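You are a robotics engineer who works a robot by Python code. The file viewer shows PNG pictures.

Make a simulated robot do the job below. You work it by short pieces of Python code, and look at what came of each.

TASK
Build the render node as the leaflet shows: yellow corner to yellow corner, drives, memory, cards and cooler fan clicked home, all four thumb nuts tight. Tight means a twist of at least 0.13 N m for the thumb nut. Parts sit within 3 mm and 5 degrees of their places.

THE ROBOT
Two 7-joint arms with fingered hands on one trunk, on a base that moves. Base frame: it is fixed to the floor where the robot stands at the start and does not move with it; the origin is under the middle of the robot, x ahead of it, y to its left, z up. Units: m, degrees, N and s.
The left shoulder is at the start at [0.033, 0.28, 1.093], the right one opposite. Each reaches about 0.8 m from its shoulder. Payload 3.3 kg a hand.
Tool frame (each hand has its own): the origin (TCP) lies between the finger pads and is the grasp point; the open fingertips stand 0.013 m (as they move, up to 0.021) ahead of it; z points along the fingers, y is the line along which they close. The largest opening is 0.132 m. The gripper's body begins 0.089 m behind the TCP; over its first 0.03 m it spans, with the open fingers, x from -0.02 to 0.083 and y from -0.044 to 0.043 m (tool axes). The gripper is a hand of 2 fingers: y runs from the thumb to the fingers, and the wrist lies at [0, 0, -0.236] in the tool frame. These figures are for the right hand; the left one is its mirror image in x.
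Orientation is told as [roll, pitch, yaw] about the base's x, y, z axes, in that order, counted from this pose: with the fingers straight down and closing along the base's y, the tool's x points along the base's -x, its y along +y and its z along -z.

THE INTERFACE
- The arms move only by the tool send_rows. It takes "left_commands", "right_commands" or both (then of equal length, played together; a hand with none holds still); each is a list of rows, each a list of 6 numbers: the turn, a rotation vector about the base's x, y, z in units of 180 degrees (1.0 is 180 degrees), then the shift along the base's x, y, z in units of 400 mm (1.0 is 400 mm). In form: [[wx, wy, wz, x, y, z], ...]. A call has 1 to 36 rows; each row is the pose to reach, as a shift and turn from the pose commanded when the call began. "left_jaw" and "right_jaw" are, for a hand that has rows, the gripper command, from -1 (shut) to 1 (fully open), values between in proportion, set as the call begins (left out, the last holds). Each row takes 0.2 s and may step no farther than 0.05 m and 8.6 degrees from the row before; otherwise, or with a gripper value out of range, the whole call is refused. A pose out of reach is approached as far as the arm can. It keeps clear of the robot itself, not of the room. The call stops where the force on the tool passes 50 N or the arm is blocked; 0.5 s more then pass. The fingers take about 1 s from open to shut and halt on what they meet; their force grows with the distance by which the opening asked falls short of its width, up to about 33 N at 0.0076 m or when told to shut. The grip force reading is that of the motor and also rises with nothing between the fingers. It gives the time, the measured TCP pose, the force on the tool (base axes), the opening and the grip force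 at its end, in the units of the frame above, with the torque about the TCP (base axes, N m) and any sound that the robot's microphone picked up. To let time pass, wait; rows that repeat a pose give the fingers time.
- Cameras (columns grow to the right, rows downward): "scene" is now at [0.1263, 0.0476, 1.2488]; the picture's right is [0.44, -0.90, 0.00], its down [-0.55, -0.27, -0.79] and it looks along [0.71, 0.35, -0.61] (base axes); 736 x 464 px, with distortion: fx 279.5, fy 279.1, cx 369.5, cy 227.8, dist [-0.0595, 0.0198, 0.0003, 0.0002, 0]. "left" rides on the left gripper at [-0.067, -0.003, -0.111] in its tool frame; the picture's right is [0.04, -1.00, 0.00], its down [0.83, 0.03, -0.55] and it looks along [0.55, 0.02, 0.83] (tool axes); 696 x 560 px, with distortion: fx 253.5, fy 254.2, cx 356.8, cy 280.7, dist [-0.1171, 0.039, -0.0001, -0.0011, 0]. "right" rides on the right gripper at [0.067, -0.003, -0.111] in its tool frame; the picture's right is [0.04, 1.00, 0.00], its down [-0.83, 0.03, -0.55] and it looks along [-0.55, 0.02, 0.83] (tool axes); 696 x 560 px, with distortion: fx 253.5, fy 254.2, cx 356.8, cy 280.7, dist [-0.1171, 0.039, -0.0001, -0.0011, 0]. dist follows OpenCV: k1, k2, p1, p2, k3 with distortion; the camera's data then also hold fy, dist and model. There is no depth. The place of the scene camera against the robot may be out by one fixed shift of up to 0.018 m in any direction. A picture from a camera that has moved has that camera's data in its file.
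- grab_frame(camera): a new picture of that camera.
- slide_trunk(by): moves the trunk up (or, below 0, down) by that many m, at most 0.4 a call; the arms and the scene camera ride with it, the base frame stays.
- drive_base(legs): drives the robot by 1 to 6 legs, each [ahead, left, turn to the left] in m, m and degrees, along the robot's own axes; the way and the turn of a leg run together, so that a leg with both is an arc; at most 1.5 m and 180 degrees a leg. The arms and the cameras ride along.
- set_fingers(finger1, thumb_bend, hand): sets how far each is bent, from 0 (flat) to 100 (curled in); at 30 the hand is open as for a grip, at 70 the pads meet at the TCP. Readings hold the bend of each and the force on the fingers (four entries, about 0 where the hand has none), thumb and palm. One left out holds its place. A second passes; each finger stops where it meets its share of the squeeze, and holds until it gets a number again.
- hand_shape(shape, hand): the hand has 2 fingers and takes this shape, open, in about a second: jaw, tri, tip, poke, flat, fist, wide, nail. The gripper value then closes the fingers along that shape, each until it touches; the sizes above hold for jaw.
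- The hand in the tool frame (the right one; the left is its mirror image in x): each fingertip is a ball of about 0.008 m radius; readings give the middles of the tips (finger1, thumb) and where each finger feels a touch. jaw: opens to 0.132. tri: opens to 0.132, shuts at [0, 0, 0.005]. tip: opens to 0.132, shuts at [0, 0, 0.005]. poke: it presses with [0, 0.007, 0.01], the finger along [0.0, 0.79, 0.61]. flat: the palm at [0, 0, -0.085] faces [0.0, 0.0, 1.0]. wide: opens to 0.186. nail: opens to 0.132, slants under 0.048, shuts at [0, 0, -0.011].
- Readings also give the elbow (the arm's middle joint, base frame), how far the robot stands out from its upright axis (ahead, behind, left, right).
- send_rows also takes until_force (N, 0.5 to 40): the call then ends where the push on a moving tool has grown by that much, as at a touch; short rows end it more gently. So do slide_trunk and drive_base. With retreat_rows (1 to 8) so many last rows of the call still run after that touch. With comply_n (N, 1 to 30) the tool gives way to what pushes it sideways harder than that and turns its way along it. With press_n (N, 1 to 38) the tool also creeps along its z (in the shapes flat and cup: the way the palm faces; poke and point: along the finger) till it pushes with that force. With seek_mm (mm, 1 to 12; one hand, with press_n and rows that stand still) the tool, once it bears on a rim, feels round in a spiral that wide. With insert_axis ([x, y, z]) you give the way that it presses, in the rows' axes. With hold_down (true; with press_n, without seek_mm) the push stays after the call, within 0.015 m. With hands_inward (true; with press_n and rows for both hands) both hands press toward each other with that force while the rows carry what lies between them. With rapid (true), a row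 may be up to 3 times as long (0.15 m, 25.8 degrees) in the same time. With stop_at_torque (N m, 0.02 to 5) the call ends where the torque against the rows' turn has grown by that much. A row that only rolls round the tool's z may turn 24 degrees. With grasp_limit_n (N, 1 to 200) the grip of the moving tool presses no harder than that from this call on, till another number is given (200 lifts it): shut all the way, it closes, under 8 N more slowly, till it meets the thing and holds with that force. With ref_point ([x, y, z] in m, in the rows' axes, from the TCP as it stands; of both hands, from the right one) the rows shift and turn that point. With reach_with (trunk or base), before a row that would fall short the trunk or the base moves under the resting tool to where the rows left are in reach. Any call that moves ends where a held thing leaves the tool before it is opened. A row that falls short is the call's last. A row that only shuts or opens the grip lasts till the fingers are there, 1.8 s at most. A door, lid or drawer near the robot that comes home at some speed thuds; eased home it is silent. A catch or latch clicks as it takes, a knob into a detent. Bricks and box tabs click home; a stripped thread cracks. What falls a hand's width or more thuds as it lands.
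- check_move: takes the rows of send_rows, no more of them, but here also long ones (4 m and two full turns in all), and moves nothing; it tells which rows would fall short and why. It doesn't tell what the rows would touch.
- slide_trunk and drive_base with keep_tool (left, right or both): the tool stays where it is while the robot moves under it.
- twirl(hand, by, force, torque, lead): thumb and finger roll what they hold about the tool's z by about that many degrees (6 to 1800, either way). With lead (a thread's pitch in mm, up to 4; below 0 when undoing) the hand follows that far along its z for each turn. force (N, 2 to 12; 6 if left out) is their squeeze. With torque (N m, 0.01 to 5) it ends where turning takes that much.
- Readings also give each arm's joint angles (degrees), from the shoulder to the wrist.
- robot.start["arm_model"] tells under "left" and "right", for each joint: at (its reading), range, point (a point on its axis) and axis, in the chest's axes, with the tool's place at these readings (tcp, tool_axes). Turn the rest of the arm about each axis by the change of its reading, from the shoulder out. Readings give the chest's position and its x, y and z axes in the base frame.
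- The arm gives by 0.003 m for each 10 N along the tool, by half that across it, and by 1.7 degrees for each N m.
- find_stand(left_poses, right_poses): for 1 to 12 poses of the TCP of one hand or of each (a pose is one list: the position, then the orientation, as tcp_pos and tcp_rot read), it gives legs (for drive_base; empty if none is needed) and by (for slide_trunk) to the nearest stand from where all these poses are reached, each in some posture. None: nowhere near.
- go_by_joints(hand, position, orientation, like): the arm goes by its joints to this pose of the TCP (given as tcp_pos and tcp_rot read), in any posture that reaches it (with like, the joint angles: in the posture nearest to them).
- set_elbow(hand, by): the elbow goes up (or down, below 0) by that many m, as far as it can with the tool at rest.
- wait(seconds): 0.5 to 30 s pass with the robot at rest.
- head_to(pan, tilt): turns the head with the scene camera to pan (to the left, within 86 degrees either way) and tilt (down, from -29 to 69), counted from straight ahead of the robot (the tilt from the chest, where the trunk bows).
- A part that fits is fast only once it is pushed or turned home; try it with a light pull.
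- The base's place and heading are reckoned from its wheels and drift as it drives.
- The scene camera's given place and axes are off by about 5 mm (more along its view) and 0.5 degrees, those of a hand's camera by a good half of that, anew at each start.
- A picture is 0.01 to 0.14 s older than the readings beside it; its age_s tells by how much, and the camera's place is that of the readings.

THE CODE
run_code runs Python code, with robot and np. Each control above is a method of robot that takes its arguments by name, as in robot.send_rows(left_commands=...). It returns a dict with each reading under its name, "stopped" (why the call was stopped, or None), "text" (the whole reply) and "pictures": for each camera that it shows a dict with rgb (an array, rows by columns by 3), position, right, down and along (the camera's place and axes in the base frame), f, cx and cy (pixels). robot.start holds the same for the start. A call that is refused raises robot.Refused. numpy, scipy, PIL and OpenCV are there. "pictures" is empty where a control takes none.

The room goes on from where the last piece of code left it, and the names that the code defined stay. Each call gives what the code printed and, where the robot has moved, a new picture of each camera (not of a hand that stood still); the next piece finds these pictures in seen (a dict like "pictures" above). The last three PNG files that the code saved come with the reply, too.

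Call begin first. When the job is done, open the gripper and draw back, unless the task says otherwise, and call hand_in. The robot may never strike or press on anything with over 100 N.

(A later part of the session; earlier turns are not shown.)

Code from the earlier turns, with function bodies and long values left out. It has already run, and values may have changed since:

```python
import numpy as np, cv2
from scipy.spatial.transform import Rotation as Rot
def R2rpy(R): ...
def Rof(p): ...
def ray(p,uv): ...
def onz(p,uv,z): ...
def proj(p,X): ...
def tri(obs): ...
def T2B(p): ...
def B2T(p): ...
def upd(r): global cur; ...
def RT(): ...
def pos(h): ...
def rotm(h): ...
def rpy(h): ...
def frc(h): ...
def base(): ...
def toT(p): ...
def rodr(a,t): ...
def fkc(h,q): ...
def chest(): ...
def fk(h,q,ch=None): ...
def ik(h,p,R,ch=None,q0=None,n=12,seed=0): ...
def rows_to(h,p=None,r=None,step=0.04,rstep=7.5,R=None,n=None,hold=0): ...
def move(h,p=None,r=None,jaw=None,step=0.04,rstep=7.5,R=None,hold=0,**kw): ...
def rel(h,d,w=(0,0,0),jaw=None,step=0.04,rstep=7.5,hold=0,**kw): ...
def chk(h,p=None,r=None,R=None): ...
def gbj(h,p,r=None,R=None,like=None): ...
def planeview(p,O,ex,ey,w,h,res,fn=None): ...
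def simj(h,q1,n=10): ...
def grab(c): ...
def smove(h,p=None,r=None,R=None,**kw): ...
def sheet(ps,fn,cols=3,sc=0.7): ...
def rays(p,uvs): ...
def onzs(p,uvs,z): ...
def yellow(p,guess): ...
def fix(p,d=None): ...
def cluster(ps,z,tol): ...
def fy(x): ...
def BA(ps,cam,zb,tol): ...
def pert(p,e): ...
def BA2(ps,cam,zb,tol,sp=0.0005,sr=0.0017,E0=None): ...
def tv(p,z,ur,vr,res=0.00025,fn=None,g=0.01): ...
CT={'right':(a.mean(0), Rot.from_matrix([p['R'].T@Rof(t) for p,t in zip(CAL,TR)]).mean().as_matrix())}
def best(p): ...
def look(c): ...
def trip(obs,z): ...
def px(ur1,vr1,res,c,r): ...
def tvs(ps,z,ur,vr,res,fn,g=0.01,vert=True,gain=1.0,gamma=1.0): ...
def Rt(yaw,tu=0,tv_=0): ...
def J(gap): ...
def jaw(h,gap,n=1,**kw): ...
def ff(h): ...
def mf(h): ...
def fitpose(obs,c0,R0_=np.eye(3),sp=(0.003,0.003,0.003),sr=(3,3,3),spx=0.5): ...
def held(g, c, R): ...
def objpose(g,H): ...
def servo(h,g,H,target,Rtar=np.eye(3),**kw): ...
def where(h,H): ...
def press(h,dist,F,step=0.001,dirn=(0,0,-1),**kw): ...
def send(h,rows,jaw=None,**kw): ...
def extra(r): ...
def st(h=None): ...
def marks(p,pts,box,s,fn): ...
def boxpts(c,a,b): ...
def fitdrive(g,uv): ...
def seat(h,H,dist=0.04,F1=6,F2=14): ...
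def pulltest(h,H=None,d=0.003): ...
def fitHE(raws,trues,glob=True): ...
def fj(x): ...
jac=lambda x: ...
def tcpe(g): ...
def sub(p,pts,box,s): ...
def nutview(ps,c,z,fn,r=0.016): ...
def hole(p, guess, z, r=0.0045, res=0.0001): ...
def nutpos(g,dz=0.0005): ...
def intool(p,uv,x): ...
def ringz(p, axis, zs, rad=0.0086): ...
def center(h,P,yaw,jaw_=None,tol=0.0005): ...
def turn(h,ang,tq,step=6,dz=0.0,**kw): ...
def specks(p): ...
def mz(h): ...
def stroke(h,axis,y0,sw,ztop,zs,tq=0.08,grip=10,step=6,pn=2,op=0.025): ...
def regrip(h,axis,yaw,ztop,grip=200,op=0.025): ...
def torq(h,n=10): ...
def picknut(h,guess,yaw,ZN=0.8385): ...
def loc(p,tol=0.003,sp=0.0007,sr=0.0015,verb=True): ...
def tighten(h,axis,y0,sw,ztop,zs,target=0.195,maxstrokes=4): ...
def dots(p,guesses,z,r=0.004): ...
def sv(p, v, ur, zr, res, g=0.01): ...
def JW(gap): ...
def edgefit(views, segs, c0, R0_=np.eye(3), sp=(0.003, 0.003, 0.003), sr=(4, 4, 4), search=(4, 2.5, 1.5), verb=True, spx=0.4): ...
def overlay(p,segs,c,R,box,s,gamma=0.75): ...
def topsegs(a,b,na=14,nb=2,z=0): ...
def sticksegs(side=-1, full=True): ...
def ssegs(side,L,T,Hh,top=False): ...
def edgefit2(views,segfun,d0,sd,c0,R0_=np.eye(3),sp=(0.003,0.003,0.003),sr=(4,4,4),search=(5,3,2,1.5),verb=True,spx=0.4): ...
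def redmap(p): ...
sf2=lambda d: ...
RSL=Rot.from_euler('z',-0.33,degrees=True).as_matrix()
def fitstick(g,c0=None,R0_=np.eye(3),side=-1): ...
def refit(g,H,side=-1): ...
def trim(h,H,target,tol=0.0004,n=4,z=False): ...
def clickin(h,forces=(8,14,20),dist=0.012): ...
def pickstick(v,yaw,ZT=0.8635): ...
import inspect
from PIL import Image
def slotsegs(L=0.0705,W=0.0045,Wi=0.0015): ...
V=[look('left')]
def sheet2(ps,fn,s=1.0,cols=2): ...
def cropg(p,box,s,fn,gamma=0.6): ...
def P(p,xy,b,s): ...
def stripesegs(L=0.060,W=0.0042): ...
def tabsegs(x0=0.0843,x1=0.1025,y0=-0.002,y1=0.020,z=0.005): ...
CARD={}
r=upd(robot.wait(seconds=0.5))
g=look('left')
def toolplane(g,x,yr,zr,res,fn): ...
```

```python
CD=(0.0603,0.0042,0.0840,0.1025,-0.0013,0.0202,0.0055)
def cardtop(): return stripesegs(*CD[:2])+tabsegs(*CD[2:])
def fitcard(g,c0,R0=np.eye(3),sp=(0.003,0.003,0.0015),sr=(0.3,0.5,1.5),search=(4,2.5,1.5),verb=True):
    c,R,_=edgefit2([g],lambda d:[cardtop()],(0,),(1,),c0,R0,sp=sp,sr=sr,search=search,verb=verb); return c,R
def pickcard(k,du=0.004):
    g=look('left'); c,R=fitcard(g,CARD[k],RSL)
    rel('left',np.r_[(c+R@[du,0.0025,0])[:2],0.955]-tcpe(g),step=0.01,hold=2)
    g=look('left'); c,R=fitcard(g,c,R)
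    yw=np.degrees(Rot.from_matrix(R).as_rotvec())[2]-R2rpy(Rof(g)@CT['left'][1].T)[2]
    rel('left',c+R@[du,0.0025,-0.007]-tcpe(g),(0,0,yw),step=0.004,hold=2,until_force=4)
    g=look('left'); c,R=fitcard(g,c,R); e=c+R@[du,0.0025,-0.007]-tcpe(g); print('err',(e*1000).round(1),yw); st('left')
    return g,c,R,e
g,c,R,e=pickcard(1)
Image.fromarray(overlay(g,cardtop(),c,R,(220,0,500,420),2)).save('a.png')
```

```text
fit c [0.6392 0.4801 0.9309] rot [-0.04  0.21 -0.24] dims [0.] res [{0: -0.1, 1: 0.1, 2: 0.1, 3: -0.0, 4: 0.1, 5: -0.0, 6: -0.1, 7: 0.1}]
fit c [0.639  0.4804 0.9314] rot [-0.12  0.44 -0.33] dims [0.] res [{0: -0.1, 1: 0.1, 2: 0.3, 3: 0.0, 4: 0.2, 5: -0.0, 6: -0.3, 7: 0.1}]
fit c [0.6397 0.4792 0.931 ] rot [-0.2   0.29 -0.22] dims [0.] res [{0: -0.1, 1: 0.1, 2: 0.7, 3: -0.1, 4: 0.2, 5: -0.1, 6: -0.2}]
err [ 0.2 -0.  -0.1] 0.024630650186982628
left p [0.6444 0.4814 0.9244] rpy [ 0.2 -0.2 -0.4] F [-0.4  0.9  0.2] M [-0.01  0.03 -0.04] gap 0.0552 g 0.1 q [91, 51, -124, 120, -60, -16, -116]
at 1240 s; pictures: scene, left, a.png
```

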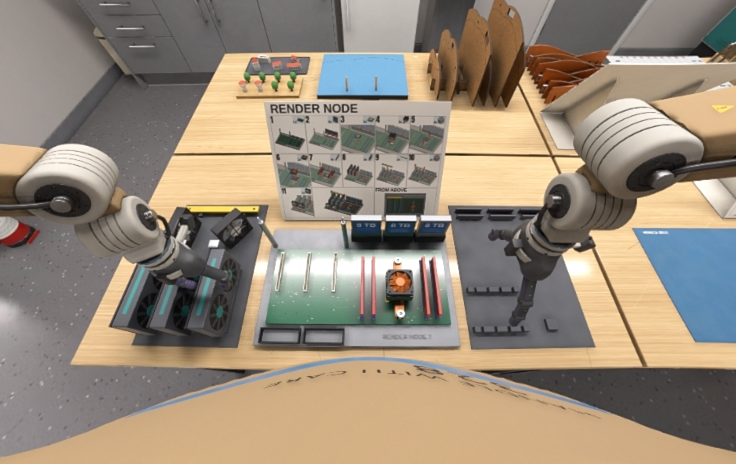

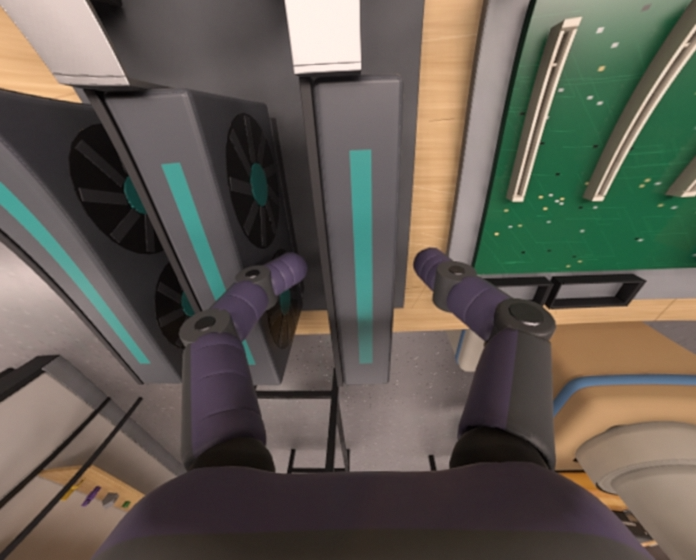

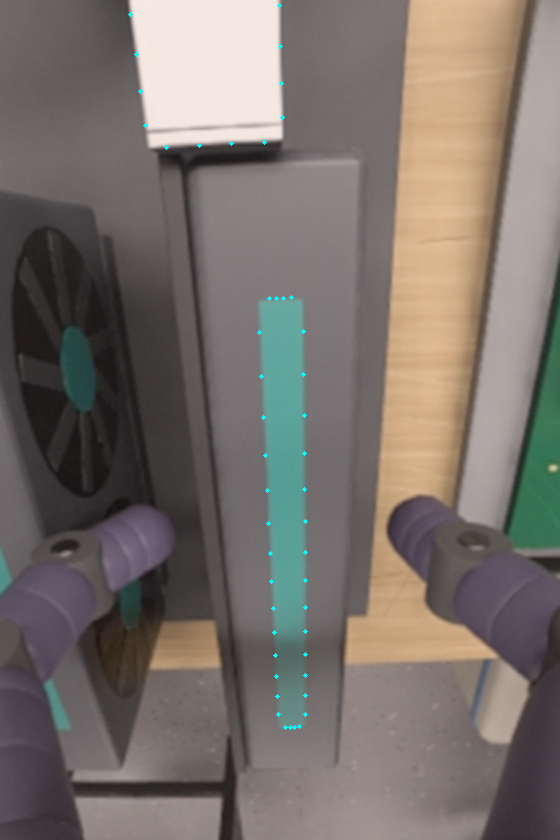

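```python
F0=mf('left'); print('tare',F0)
send('left',[[0]*6]*4,jaw=J(0.042)); st('left')
send('left',[[0]*6]*5,jaw=J(0.024),grasp_limit_n=30); st('left')
g=look('left'); c1,R1=fitcard(g,c,R,sr=(1,2,2))
rel('left',(0,0,0.006),step=0.0015,hold=2); st('left'); print(mf('left'))
g=look('left'); c2,R2=fitcard(g,c1+[0,0,0.005],R1,sr=(1,3,2))
```

```text
tare [ 0.2584  0.1158 -0.19  ]
left p [0.6445 0.4813 0.9245] rpy [ 0.2 -0.2 -0.3] F [0.3 0.2 0.1] M [0. 0. 0.] gap 0.0432 g 0.0 q [91, 51, -124, 120, -60, -16, -116]
left p [0.6442 0.4832 0.9237] rpy [ 0.2 -0.2 -0.4] F [0.2 0.6 0.6] M [-0.02 -0.02  0.01] gap 0.0314 g 29.6 q [91, 52, -124, 120, -60, -16, -116]
fit c [0.6403 0.4818 0.9318] rot [-1.6  -0.07 -0.27] dims [0.] res [{0: -0.2, 1: 0.3, 2: 0.7, 3: -0.0, 4: 0.2, 5: -0.1, 6: -0.2}]
left p [0.6453 0.4828 0.9311] rpy [ 0.1 -0.3 -0.4] F [-0.6  0.1 -3.4] M [ 0.01 -0.01 -0.02] gap 0.0314 g 30.3 q [92, 52, -124, 121, -61, -16, -116]
[-0.0644  0.1576 -4.01  ]
fit c [0.6398 0.4807 0.9394] rot [-2.33 -0.94 -0.36] dims [0.] res [{0: -0.2, 1: 0.2, 2: 0.6, 3: 0.0, 4: 0.1, 5: -0.1, 6: -0.2}]
at 1245 s; pictures: scene, left
```

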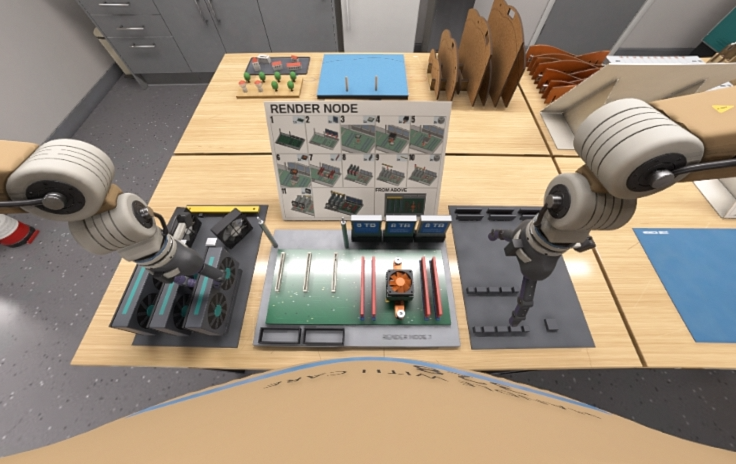

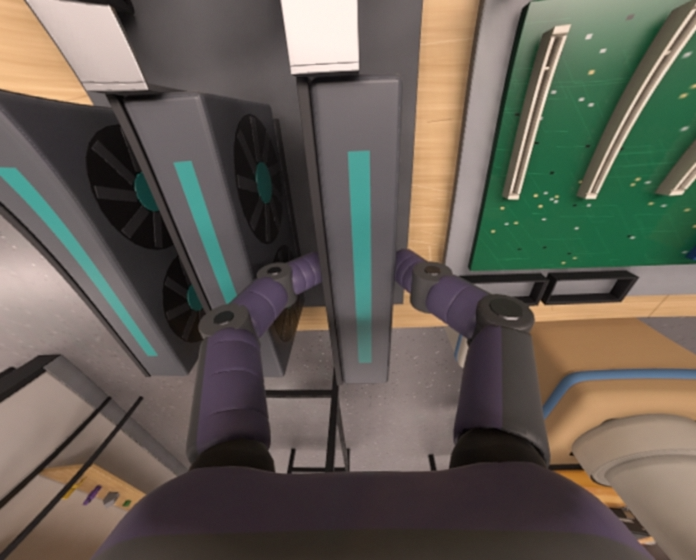

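```python
rel('left',(0,0,0.03),step=0.006); 
rel('left',(0,0,0.09),step=0.015); st('left')
smove('left',(0.644,0.29,1.07),R=Rt(-0.4),step=0.02,hold=2); st('left')
upd(robot.hand_shape(shape='jaw',hand='right'))
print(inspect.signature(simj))
print(chk('right',(0.66,0.05,0.98),None,Rt(90,20)))
print(chk('right',(0.66,0.18,0.945),None,Rt(90,45)))
```

```text
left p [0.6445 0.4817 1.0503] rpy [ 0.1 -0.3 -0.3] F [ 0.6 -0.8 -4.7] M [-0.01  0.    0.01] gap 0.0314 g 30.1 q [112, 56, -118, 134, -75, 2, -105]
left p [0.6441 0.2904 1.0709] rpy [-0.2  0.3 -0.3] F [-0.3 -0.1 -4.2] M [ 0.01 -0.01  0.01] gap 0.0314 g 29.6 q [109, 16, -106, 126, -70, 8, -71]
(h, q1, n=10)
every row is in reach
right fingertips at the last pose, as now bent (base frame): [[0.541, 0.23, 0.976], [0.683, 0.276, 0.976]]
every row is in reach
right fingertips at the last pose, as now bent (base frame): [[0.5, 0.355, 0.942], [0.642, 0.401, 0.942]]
at 1253 s; pictures: scene, right, left
```

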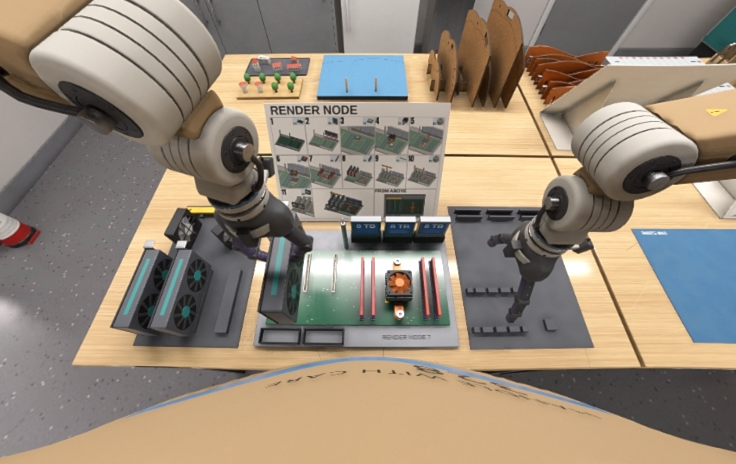

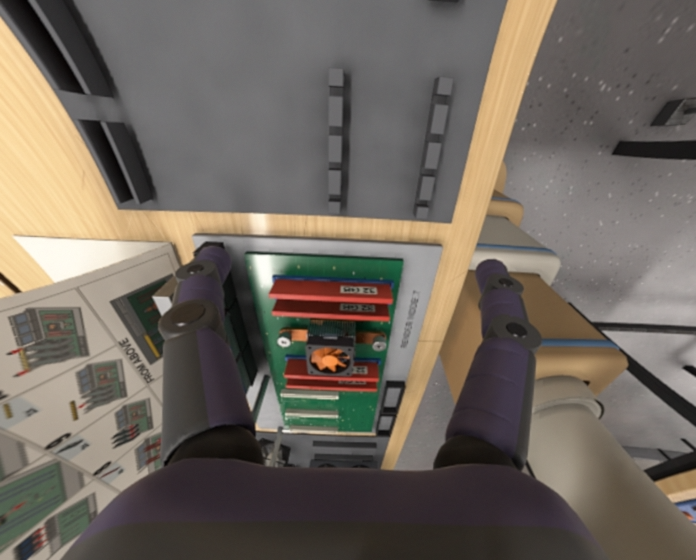

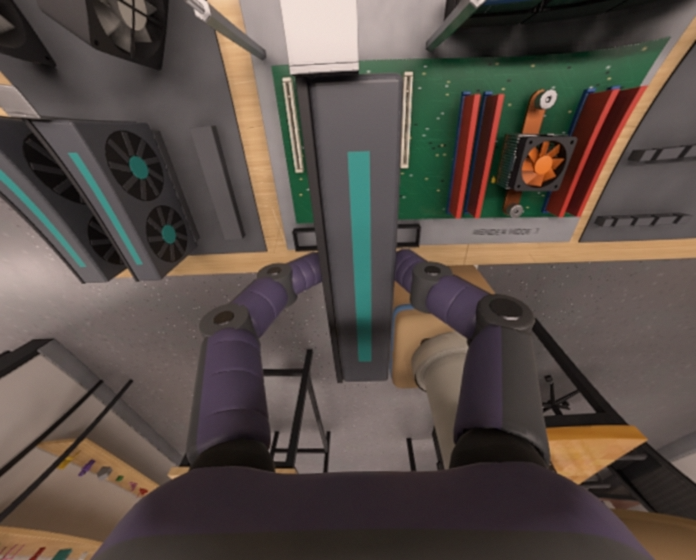

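```python
smove('right',(0.66,0.05,0.98),R=Rt(90,25),step=0.025); st('right')
smove('right',(0.66,0.16,0.95),R=Rt(90,45),step=0.02,hold=2); st('right')
gr=look('right'); gl=loc(look('left')); print(gr['position'])
cropg(gr,(200,80,520,380),4,'a.png')
```

```text
right p [0.6617 0.0496 0.9805] rpy [ -0.2 -24.9  90. ] F [ 0.2  0.2 -0.3] M [-0.   -0.01  0.01] gap 0.132 g 0.1 q [83, 34, -106, 120, -50, -11, -11]
right p [0.6606 0.1603 0.9511] rpy [ -0.1 -44.9  90.2] F [-0.4  0.1  0.5] M [0.01 0.04 0.04] gap 0.132 g 0.0 q [65, 28, -103, 106, -28, -10, -30]
loc n=22/22 rms=0.11 [-0.75 -0.72 -0.6 ] [-0.06  0.03 -0.03]
[0.6607 0.0337 0.9821]
at 1256 s; pictures: scene, right, a.png
```

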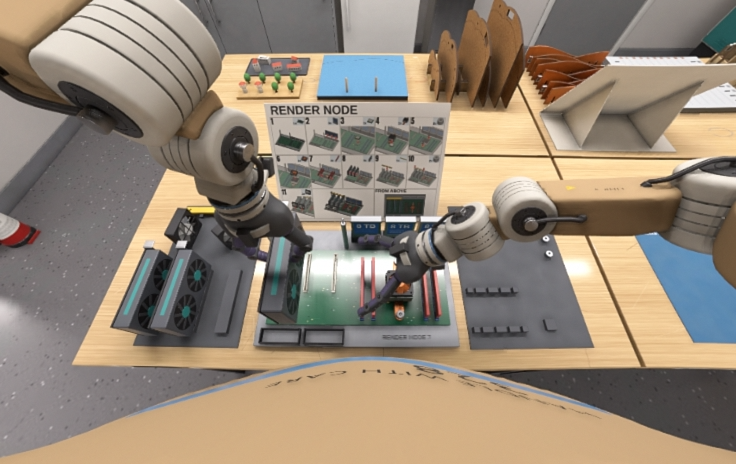

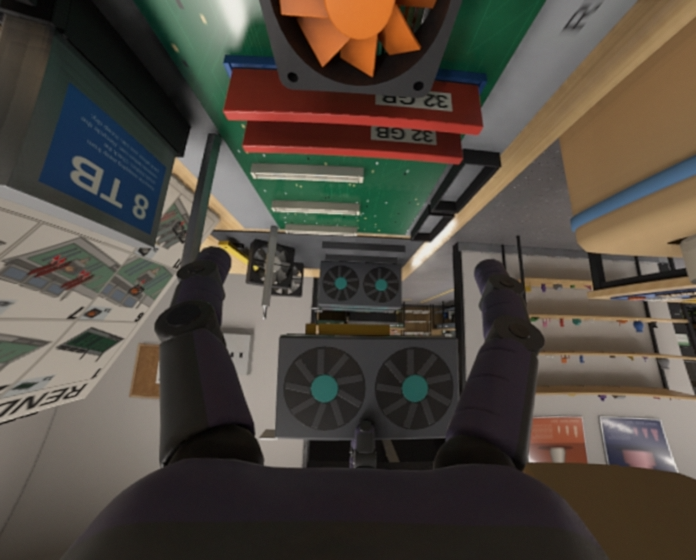

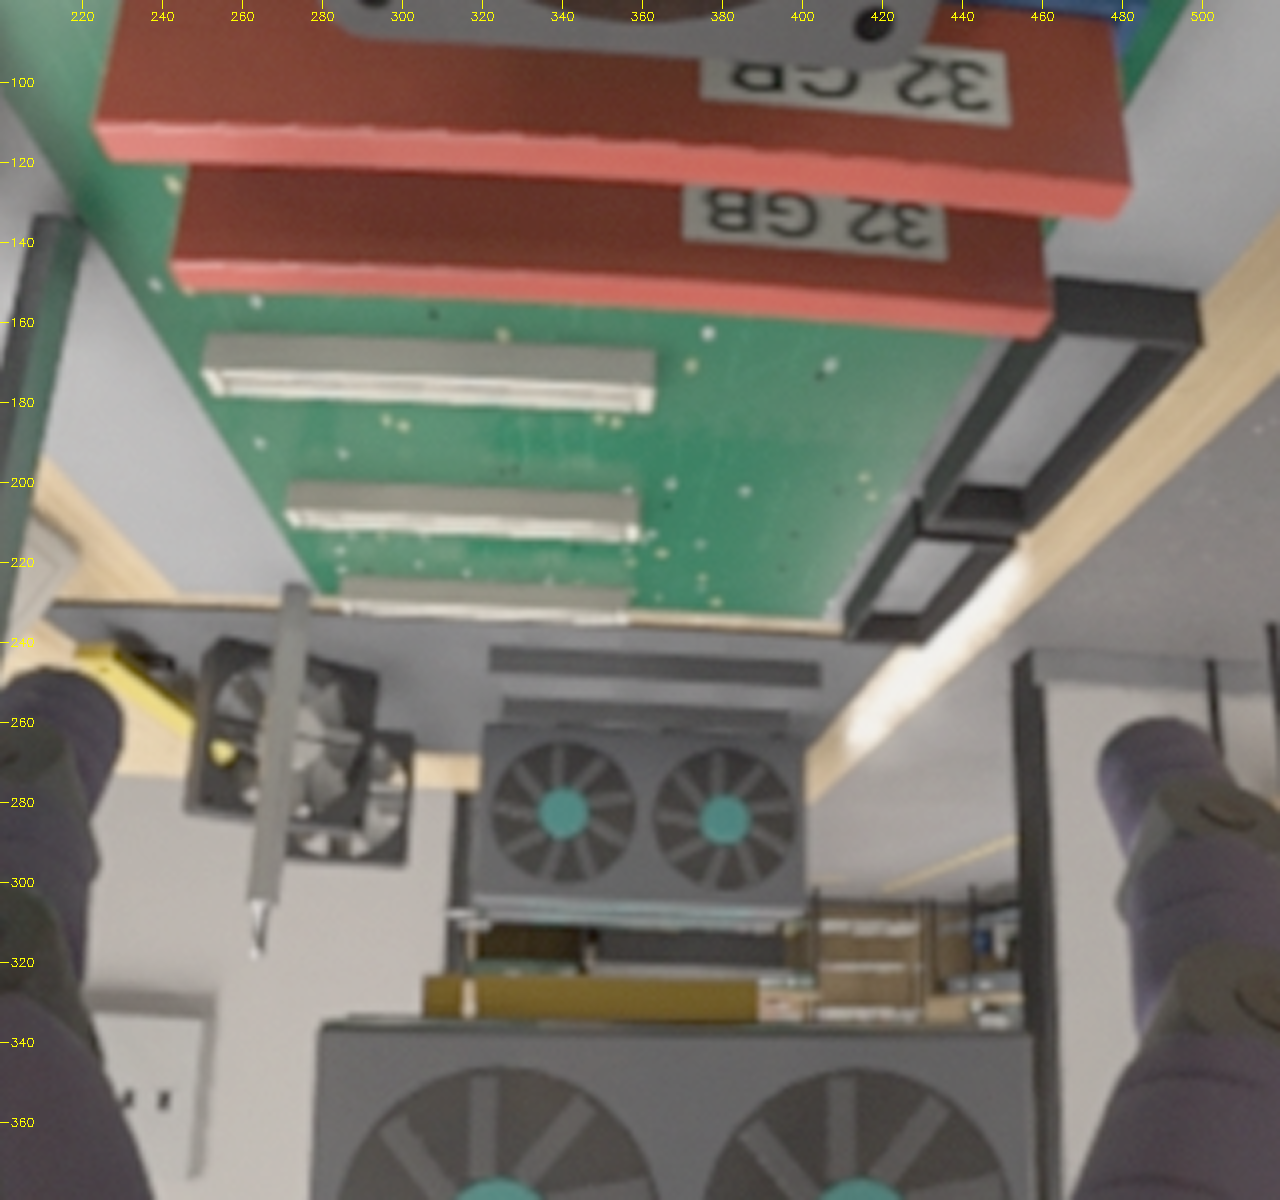

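```python
CV=[(loc(gr),gl)]
for p,R_ in [((0.644,0.23,1.09),Rt(-0.4)),((0.655,0.215,1.14),Rt(-0.4)),((0.66,0.26,1.11),Rt(50))]:
    smove('left',p,R=R_,step=0.015,rstep=4,hold=3); st('left')
    CV.append((loc(look('right')),loc(look('left'))))
ims=[]
for a,b in CV[1:]:
    ims.append(cv2.resize(np.clip(255*(a['rgb'][280:480,200:520]/255.)**0.6,0,255).astype('u1'),None,fx=4,fy=4,interpolation=cv2.INTER_CUBIC))
for i,n in enumerate('abc'): cropg(CV[i+1][0],(200,280,520,480),4,n+'.png')
```

```text
loc n=10/11 rms=0.13 [-0.59  0.41  0.06] [0.1  0.15 0.03]
left p [0.6432 0.2294 1.0894] rpy [ 0.3 -0.1 -0.3] F [-0.8  0.4 -4.2] M [-0.    0.03  0.01] gap 0.0314 g 30.2 q [111, 4, -102, 117, -72, 13, -67]
loc n=8/9 rms=0.09 [-1.31  0.58 -0.14] [0.15 0.11 0.02]
loc n=19/20 rms=0.08 [-0.9  -0.11 -0.1 ] [ 0.02  0.05 -0.13]
left p [0.6546 0.215  1.1407] rpy [-0.2 -0.1 -0.5] F [ 0.8 -0.4 -3.8] M [-0.02 -0.    0.  ] gap 0.0314 g 30.0 q [120, 4, -101, 113, -70, 24, -70]
loc n=9/11 rms=0.11 [-1.31  0.44 -0.22] [0.18 0.11 0.03]
loc n=14/14 rms=0.12 [-0.19 -0.66  0.06] [-0.06  0.04 -0.09]
left p [0.6606 0.2607 1.1091] rpy [ 0.4  0.2 50.1] F [ 0.   0.4 -4.4] M [-0.01 -0.03  0.01] gap 0.0314 g 29.6 q [116, 11, -105, 119, -69, 18, -22]
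loc n=7/9 rms=0.09 [-1.37  0.64 -0.03] [0.12 0.11 0.01]
loc n=8/8 rms=0.07 [ 0.15 -0.24 -0.32] [-0.02 -0.02 -0.11]
at 1263 s; pictures: scene, left, a.png, b.png, c.png
```

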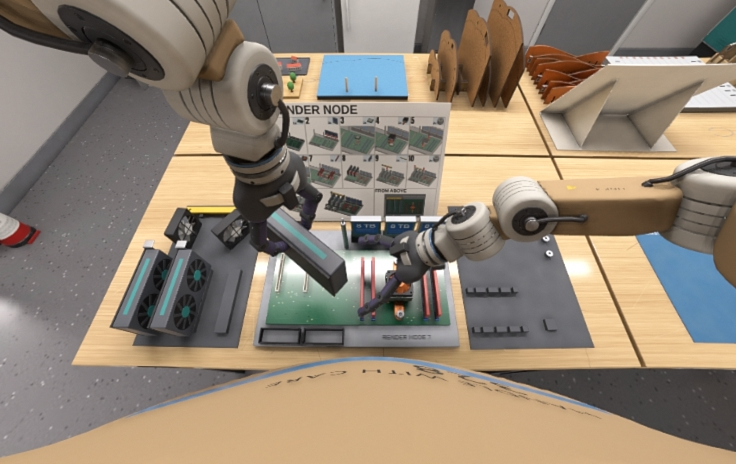

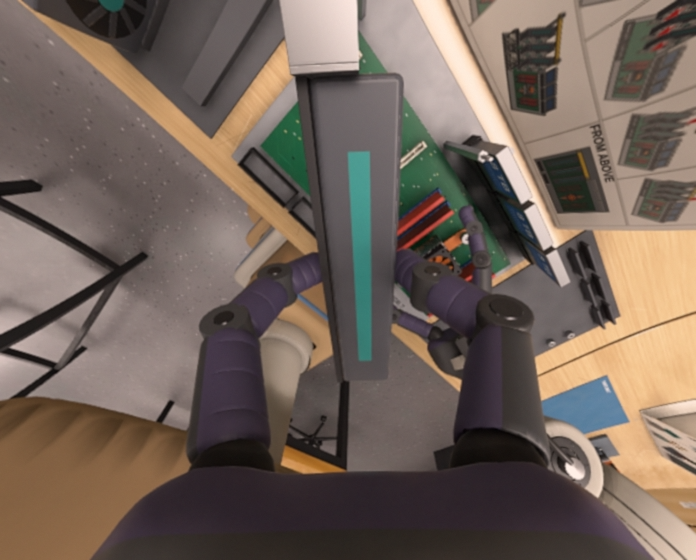

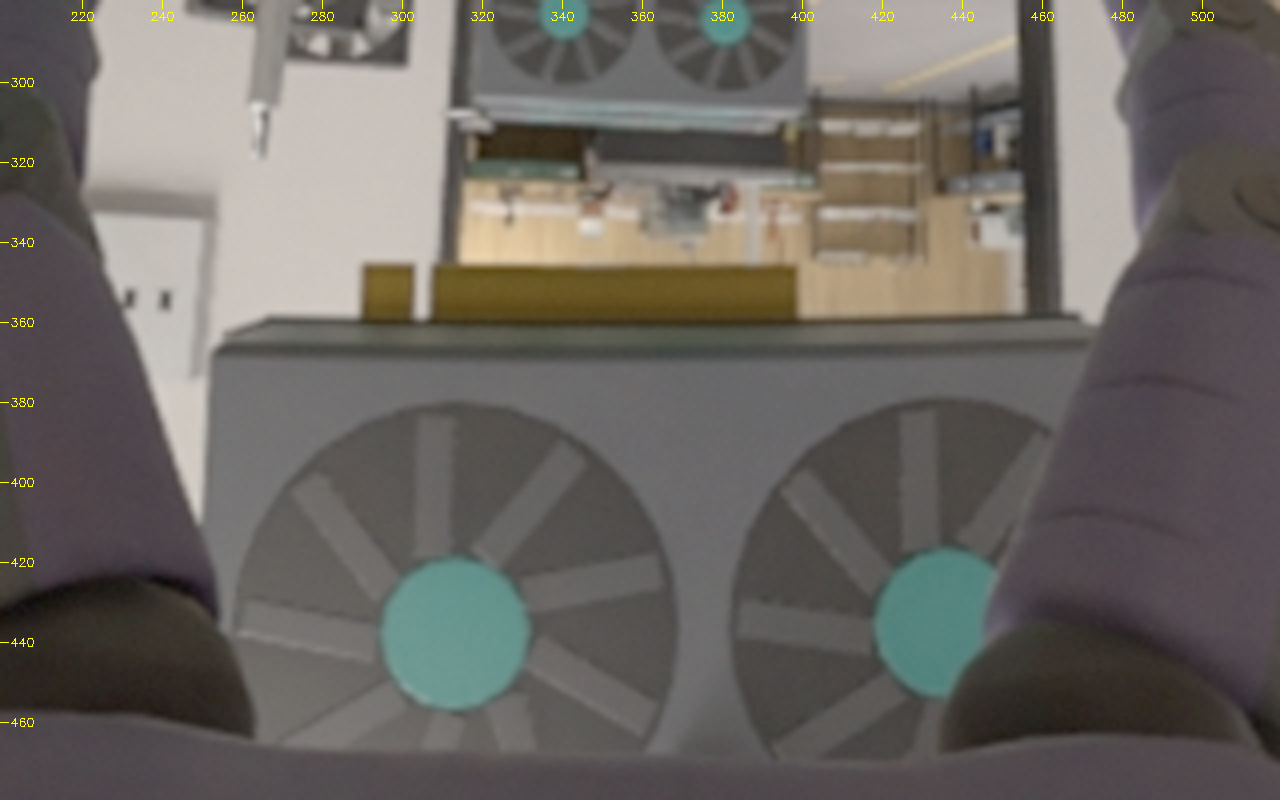

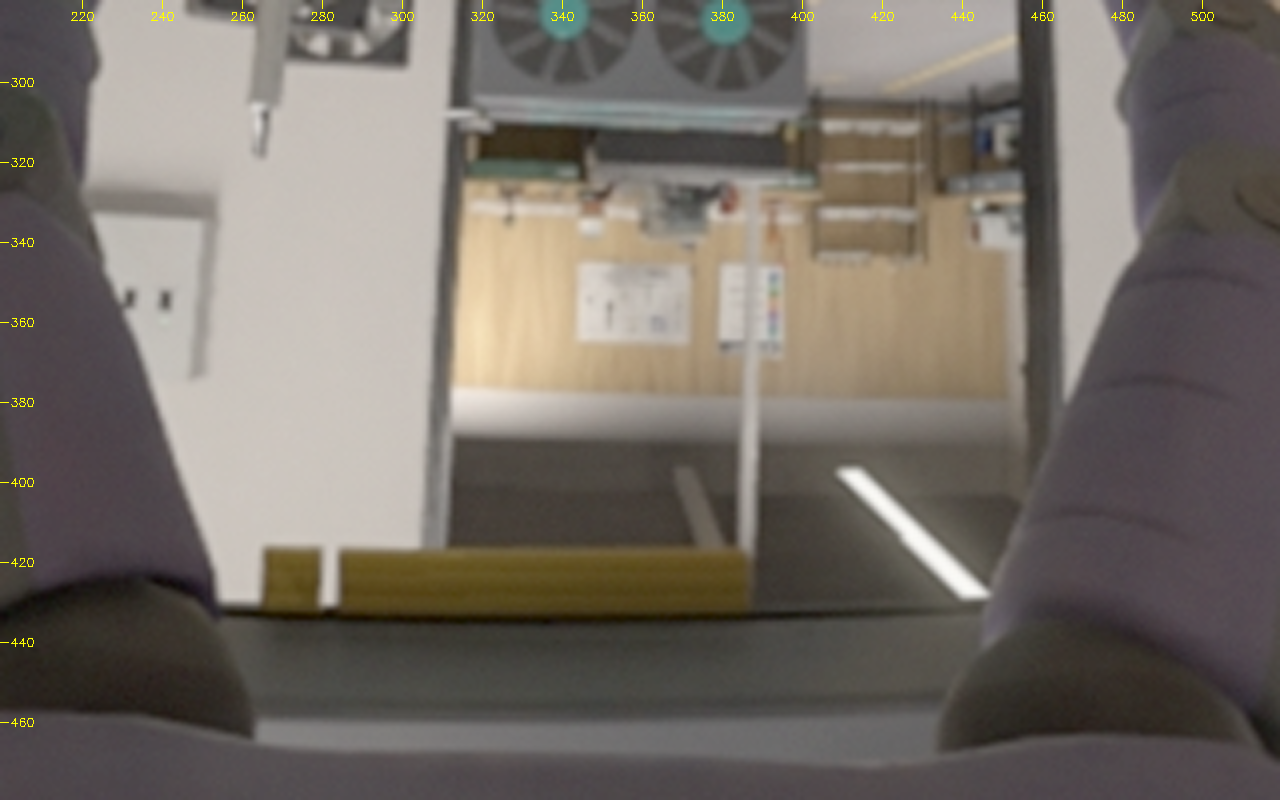

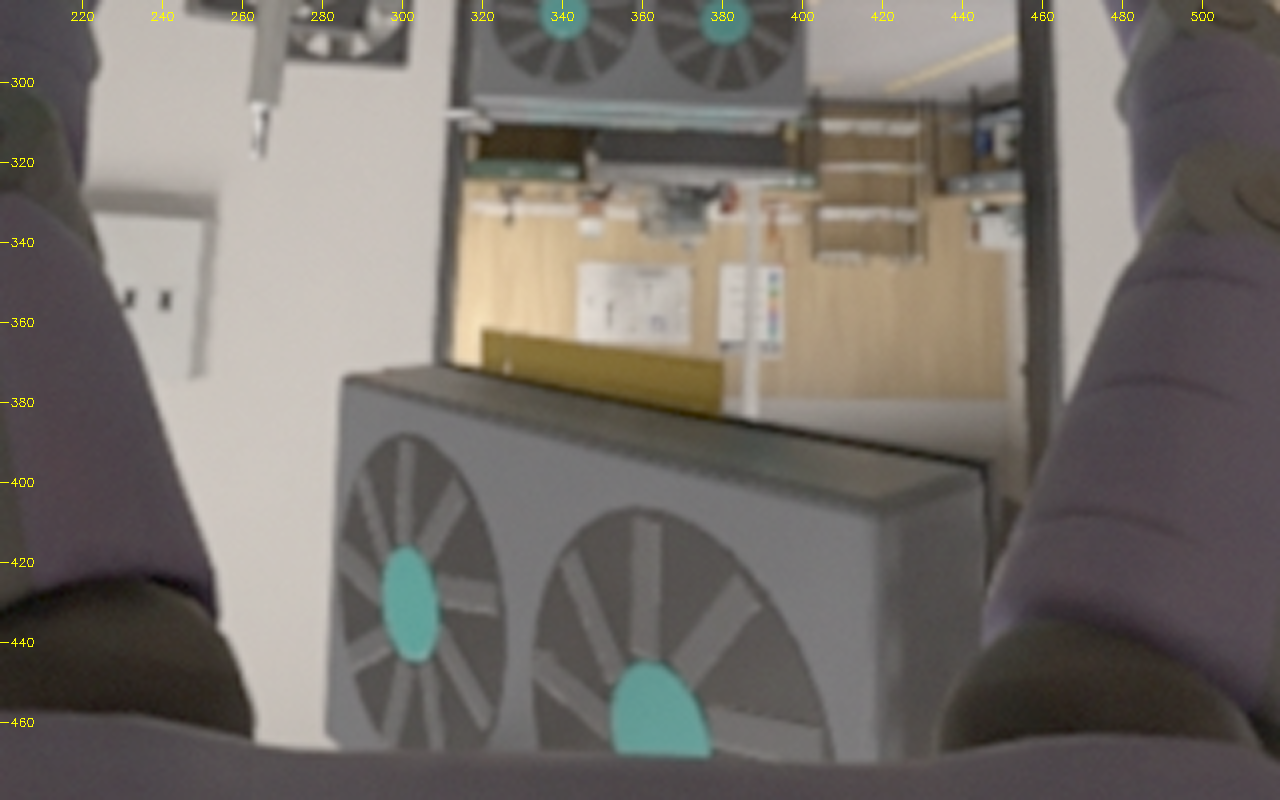

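```python
smove('left',(0.674,0.28,1.10),R=Rt(90),step=0.015,rstep=4,hold=3); st('left')
CV.append((loc(look('right')),loc(look('left'))))
cropg(CV[-1][0],(290,310,430,470),7,'a.png')
smove('left',(0.66,0.27,1.075),R=Rt(-35),step=0.015,rstep=5,hold=3); st('left')
CV.append((loc(look('right')),loc(look('left'))))
cropg(CV[-1][0],(230,300,500,470),5,'b.png')
```

```text
left p [0.6745 0.2801 1.0996] rpy [-0.1 -0.4 89.8] F [-0.4 -0.2 -4.6] M [ 0.01 -0.03  0.  ] gap 0.0314 g 30.0 q [115, 14, -106, 118, -70, 16, 13]
loc n=8/9 rms=0.08 [-1.28  0.52 -0.13] [0.15 0.1  0.02]
loc: few specks
left p [0.6599 0.2689 1.0761] rpy [ -0.1   0.2 -34.9] F [ 0.1 -0.3 -4.3] M [ 0.01 -0.01  0.01] gap 0.0314 g 30.7 q [118, 10, -115, 120, -59, 14, -106]
loc n=10/11 rms=0.13 [-1.24  0.51 -0.27] [0.18 0.12 0.03]
loc n=13/14 rms=0.08 [-1.11 -0.17 -0.03] [-0.03  0.04 -0.05]
at 1271 s; pictures: scene, left, a.png, b.png
```

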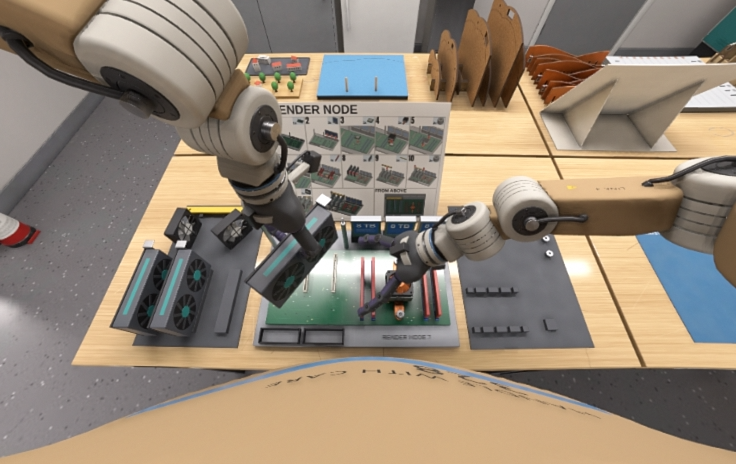

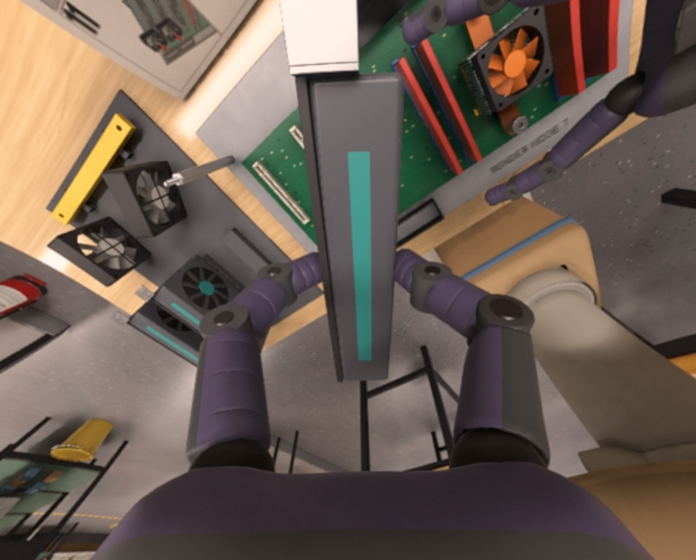

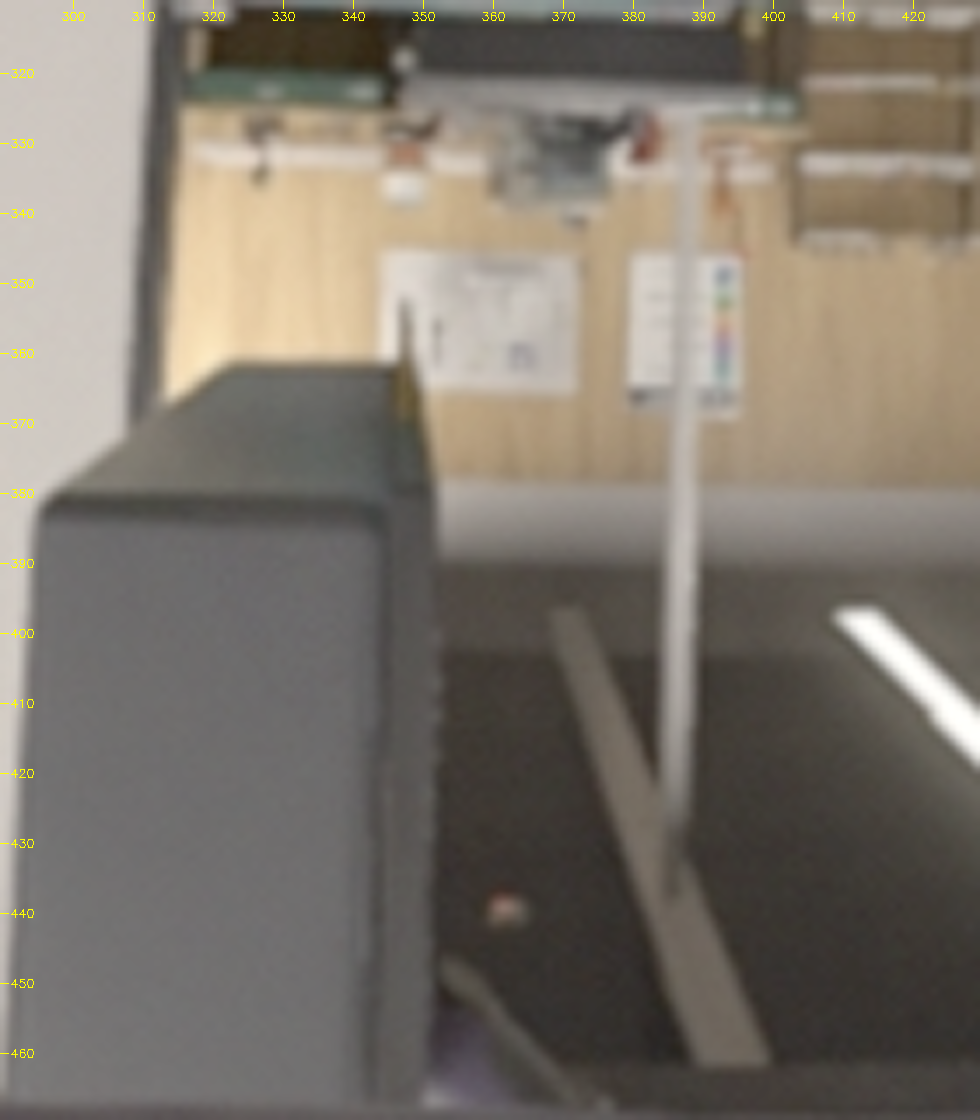

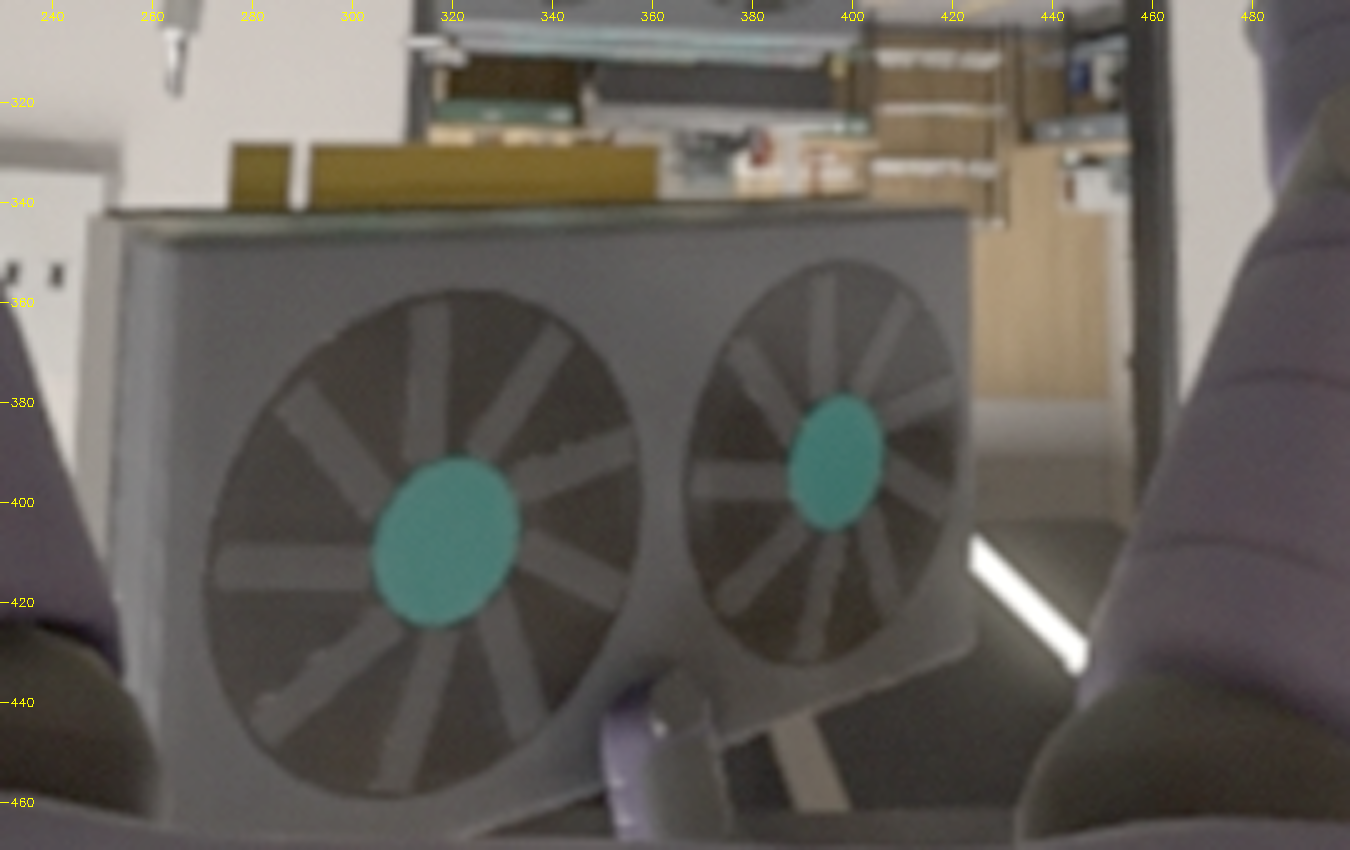

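```python
def xform(p,Rx,tx):
    q=dict(p); q['position']=Rx@p['position']+tx
    for k in ('right','down','along'): q[k]=Rx@p[k]
    return q
g0=CV[0][1]
def tocanon(gr,gl,g0):
    Rx=Rof(g0)@Rof(gl).T; return xform(gr,Rx,g0['position']-Rx@gl['position'])
CR=[tocanon(a,b,g0) for a,b in CV]
c0,R0=fitcard(g0,g0['tcpv']+[-0.004,-0.0025,0.007],RSL,sr=(2,3,2))
BX={0:((200,80),4),1:((200,280),4),2:((200,280),4),3:((200,280),4),4:((290,310),7),5:((230,300),5)}
pts={'conB':[(0,(424,977)),(1,(362,264)),(2,(263,548)),(3,(483,329)),(4,(405,297)),(5,(231,143))],
'conF':[(0,(758,981)),(1,(797,266)),(2,(752,548)),(3,(724,361)),(5,(657,144))],
'notchB':[(0,(462,978)),(1,(414,264)),(2,(321,548)),(5,(291,143))],
'notchF':[(0,(476,978)),(1,(432,265)),(2,(339,548)),(5,(310,143))],
'hubB':[(1,(455,634)),(3,(411,603)),(5,(446,541))]}
PT={}
for k,o in pts.items():
    X,res=tri([P(CR[i],xy,*BX[i]) for i,xy in o]); PT[k]=X; print(k,X,res,'card frame',R0.T@(X-c0),' rel',X-c0)
def tealblobs(p,amin=40):
    im=p['rgb'].astype('f4'); t=(im[...,1]-im[...,0])/(im[...,1]+im[...,0]+8); m=(t>0.14)&(im[...,2]>im[...,0]*1.15)&(im[...,2]>im[...,1]*0.78)&(im[...,2]<im[...,1]*1.1)
    n,lab,stt,cen=cv2.connectedComponentsWithStats(m.astype('u1'))
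    return [(cen[i].round(2),int(stt[i,4]),tuple(stt[i,2:4])) for i in range(1,n) if stt[i,4]>amin]
for a in CR: print(tealblobs(a,120))
```

```text
fit c [0.638  0.2886 1.0772] rot [-5.67 -1.04 -0.46] dims [0.] res [{0: -0.1, 1: 0.0, 2: 0.8, 3: 0.0, 4: 0.2, 5: -0.2, 6: -0.3}]
conB [0.7053 0.3043 0.9758] [0.0005, 0.0002, 0.0003, 0.0003, 0.0007, 0.0008] card frame [ 0.0653  0.0262 -0.1005]  rel [ 0.0673  0.0156 -0.1014]
conF [0.6163 0.3054 0.9732] [0.0006, 0.0002, 0.0011, 0.0004, 0.0008] card frame [-0.0237  0.0268 -0.1014]  rel [-0.0217  0.0168 -0.104 ]
notchB [0.695  0.306  0.9756] [0.0003, 0.0004, 0.0002, 0.0] card frame [ 0.055   0.0279 -0.1004]  rel [ 0.057   0.0174 -0.1016]
notchF [0.6914 0.3062 0.9755] [0.0002, 0.0002, 0.0001, 0.0001] card frame [ 0.0514  0.028  -0.1004]  rel [ 0.0534  0.0176 -0.1017]
hubB [0.6794 0.272  1.0336] [0.0002, 0.0001, 0.0002] card frame [ 0.0408 -0.0119 -0.0457]  rel [ 0.0415 -0.0166 -0.0436]
[(array([184.69,  54.56]), 1397, (np.int32(96), np.int32(116))), (array([212.59, 160.81]), 295, (np.int32(18), np.int32(64))), (array([340.34, 282.64]), 146, (np.int32(14), np.int32(14))), (array([380.78, 284.56]), 142, (np.int32(13), np.int32(14))), (array([324.16, 388.  ]), 636, (np.int32(29), np.int32(29))), (array([414.5 , 388.05]), 610, (np.int32(28), np.int32(29)))]
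[(array([182.73,  50.82]), 1463, (np.int32(96), np.int32(91))), (array([212.69, 162.98]), 262, (np.int32(14), np.int32(56))), (array([340.51, 282.83]), 145, (np.int32(14), np.int32(14))), (array([381.01, 284.57]), 141, (np.int32(13), np.int32(14))), (array([432.79, 434.18]), 858, (np.int32(30), np.int32(39))), (array([313.34, 437.67]), 1116, (np.int32(37), np.int32(39)))]
[(array([182.24,  50.72]), 1381, (np.int32(97), np.int32(87))), (array([212.69, 163.4 ]), 261, (np.int32(13), np.int32(55))), (array([340.59, 282.89]), 140, (np.int32(14), np.int32(13))), (array([381.05, 284.6 ]), 142, (np.int32(13), np.int32(14)))]
[(array([181.5 ,  49.24]), 1394, (np.int32(96), np.int32(86))), (array([212.93, 161.95]), 267, (np.int32(16), np.int32(58))), (array([340.48, 282.75]), 145, (np.int32(14), np.int32(14))), (array([380.97, 284.57]), 136, (np.int32(13), np.int32(14))), (array([302.23, 430.53]), 359, (np.int32(16), np.int32(30))), (array([364.09, 458.12]), 499, (np.int32(25), np.int32(25)))]
[(array([183.26,  51.76]), 1510, (np.int32(96), np.int32(104))), (array([212.64, 162.92]), 257, (np.int32(13), np.int32(54))), (array([340.52, 282.81]), 143, (np.int32(14), np.int32(14))), (array([381.09, 284.64]), 139, (np.int32(13), np.int32(14)))]
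[(array([184.27,  53.93]), 1578, (np.int32(96), np.int32(123))), (array([212.77, 162.39]), 241, (np.int32(12), np.int32(53))), (array([340.48, 282.75]), 145, (np.int32(14), np.int32(14))), (array([381.02, 284.57]), 140, (np.int32(13), np.int32(14))), (array([396.71, 391.89]), 432, (np.int32(20), np.int32(28))), (array([318.54, 407.71]), 795, (np.int32(30), np.int32(34)))]
at 1271 s; pictures: none, as the robot has not moved
```

```python
def circ(cx,y,cz,r,n=12,a0=0,a1=360):
    an=np.radians(np.linspace(a0,a1,n+1)); rr=r/np.cos((an[1]-an[0])/2)
    P_=[(cx+rr*np.cos(a),y,cz+rr*np.sin(a)) for a in an]
    return [(P_[i],P_[i+1],1) for i in range(n)]
def consegs(xF,xB,yc,zb,ends=True):
    y=yc-0.0004
    s=[((xF+0.004,y,zb),(xB-0.018,y,zb),12),((xB-0.009,y,zb),(xB-0.002,y,zb),2)]
    if ends: s+=[((xF,y,zb+0.002),(xF,y,zb+0.008),3),((xB,y,zb+0.002),(xB,y,zb+0.008),3)]
    return s
def sf(d):
    xF,xB,yc,zb,xh,x0,yf,zh,rh,rf=d
    hb=circ(x0+xh,yf,zh,rh); hf=circ(x0-xh,yf,zh,rh); cs=consegs(xF,xB,yc,zb)
    rb=circ(x0+xh,yf+0.0003,zh,rf,12,190,350); rfr=circ(x0-xh,yf+0.0003,zh,rf,12,190,350)
    return [cardtop(), cs+hb+hf+circ(x0+xh,yf,zh,rf,20)+circ(x0-xh,yf,zh,rf,20), cs+hb+rb, cs, cs+hb+rb+rfr, [((xB,yc,zb+0.0002),(xB,yc,zb+0.0004),1)], cs+hb+hf+rb+rfr]
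Rg=Rot.from_rotvec(np.radians([-0.8,-1.6,-0.5])).as_matrix()
d0=(-0.0245,0.0645,0.018,-0.1032,0.042,0,-0.0155,-0.045,0.013,0.037)
vs=[g0,CR[0],CR[1],CR[2],CR[3],CR[4],CR[5]]
c,R,dm=edgefit2([vs[i] for i in (0,1,2,3,4,6)],lambda d:[sf(d)[i] for i in (0,1,2,3,4,6)],d0,(0.002,0.002,0.0002,0.002,0.002,0.002,0.002,0.002,0.002,0.002),c0,Rg,sr=(2,2,2),search=(4,3,2,1.5),verb=False)
print(c,np.degrees(Rot.from_matrix(R).as_rotvec()).round(2),dm)
S=sf(dm); ims=[overlay(vs[i],S[i],c,R,(240,300,480,470),3) for i in (1,2,3,4,5,6)]
Image.fromarray(np.vstack([np.hstack(ims[i:i+2]) for i in (0,2,4)])).save('a.png')
for k in PT: print(k,R.T@(PT[k]-c))
cC,RC,DM=c,R,dm
```

```text
[0.6379 0.2886 1.0774] [-0.56 -1.62 -0.41] [-0.0244  0.0644  0.0181 -0.1034  0.0411 -0.0009 -0.0162 -0.0453  0.0121  0.0369]
conB [ 0.0644  0.0171 -0.1033]
conF [-0.0246  0.0177 -0.1034]
notchB [ 0.0541  0.0188 -0.1032]
notchF [ 0.0505  0.019  -0.1032]
hubB [ 0.0404 -0.0159 -0.0451]
at 1271 s; pictures: a.png
```

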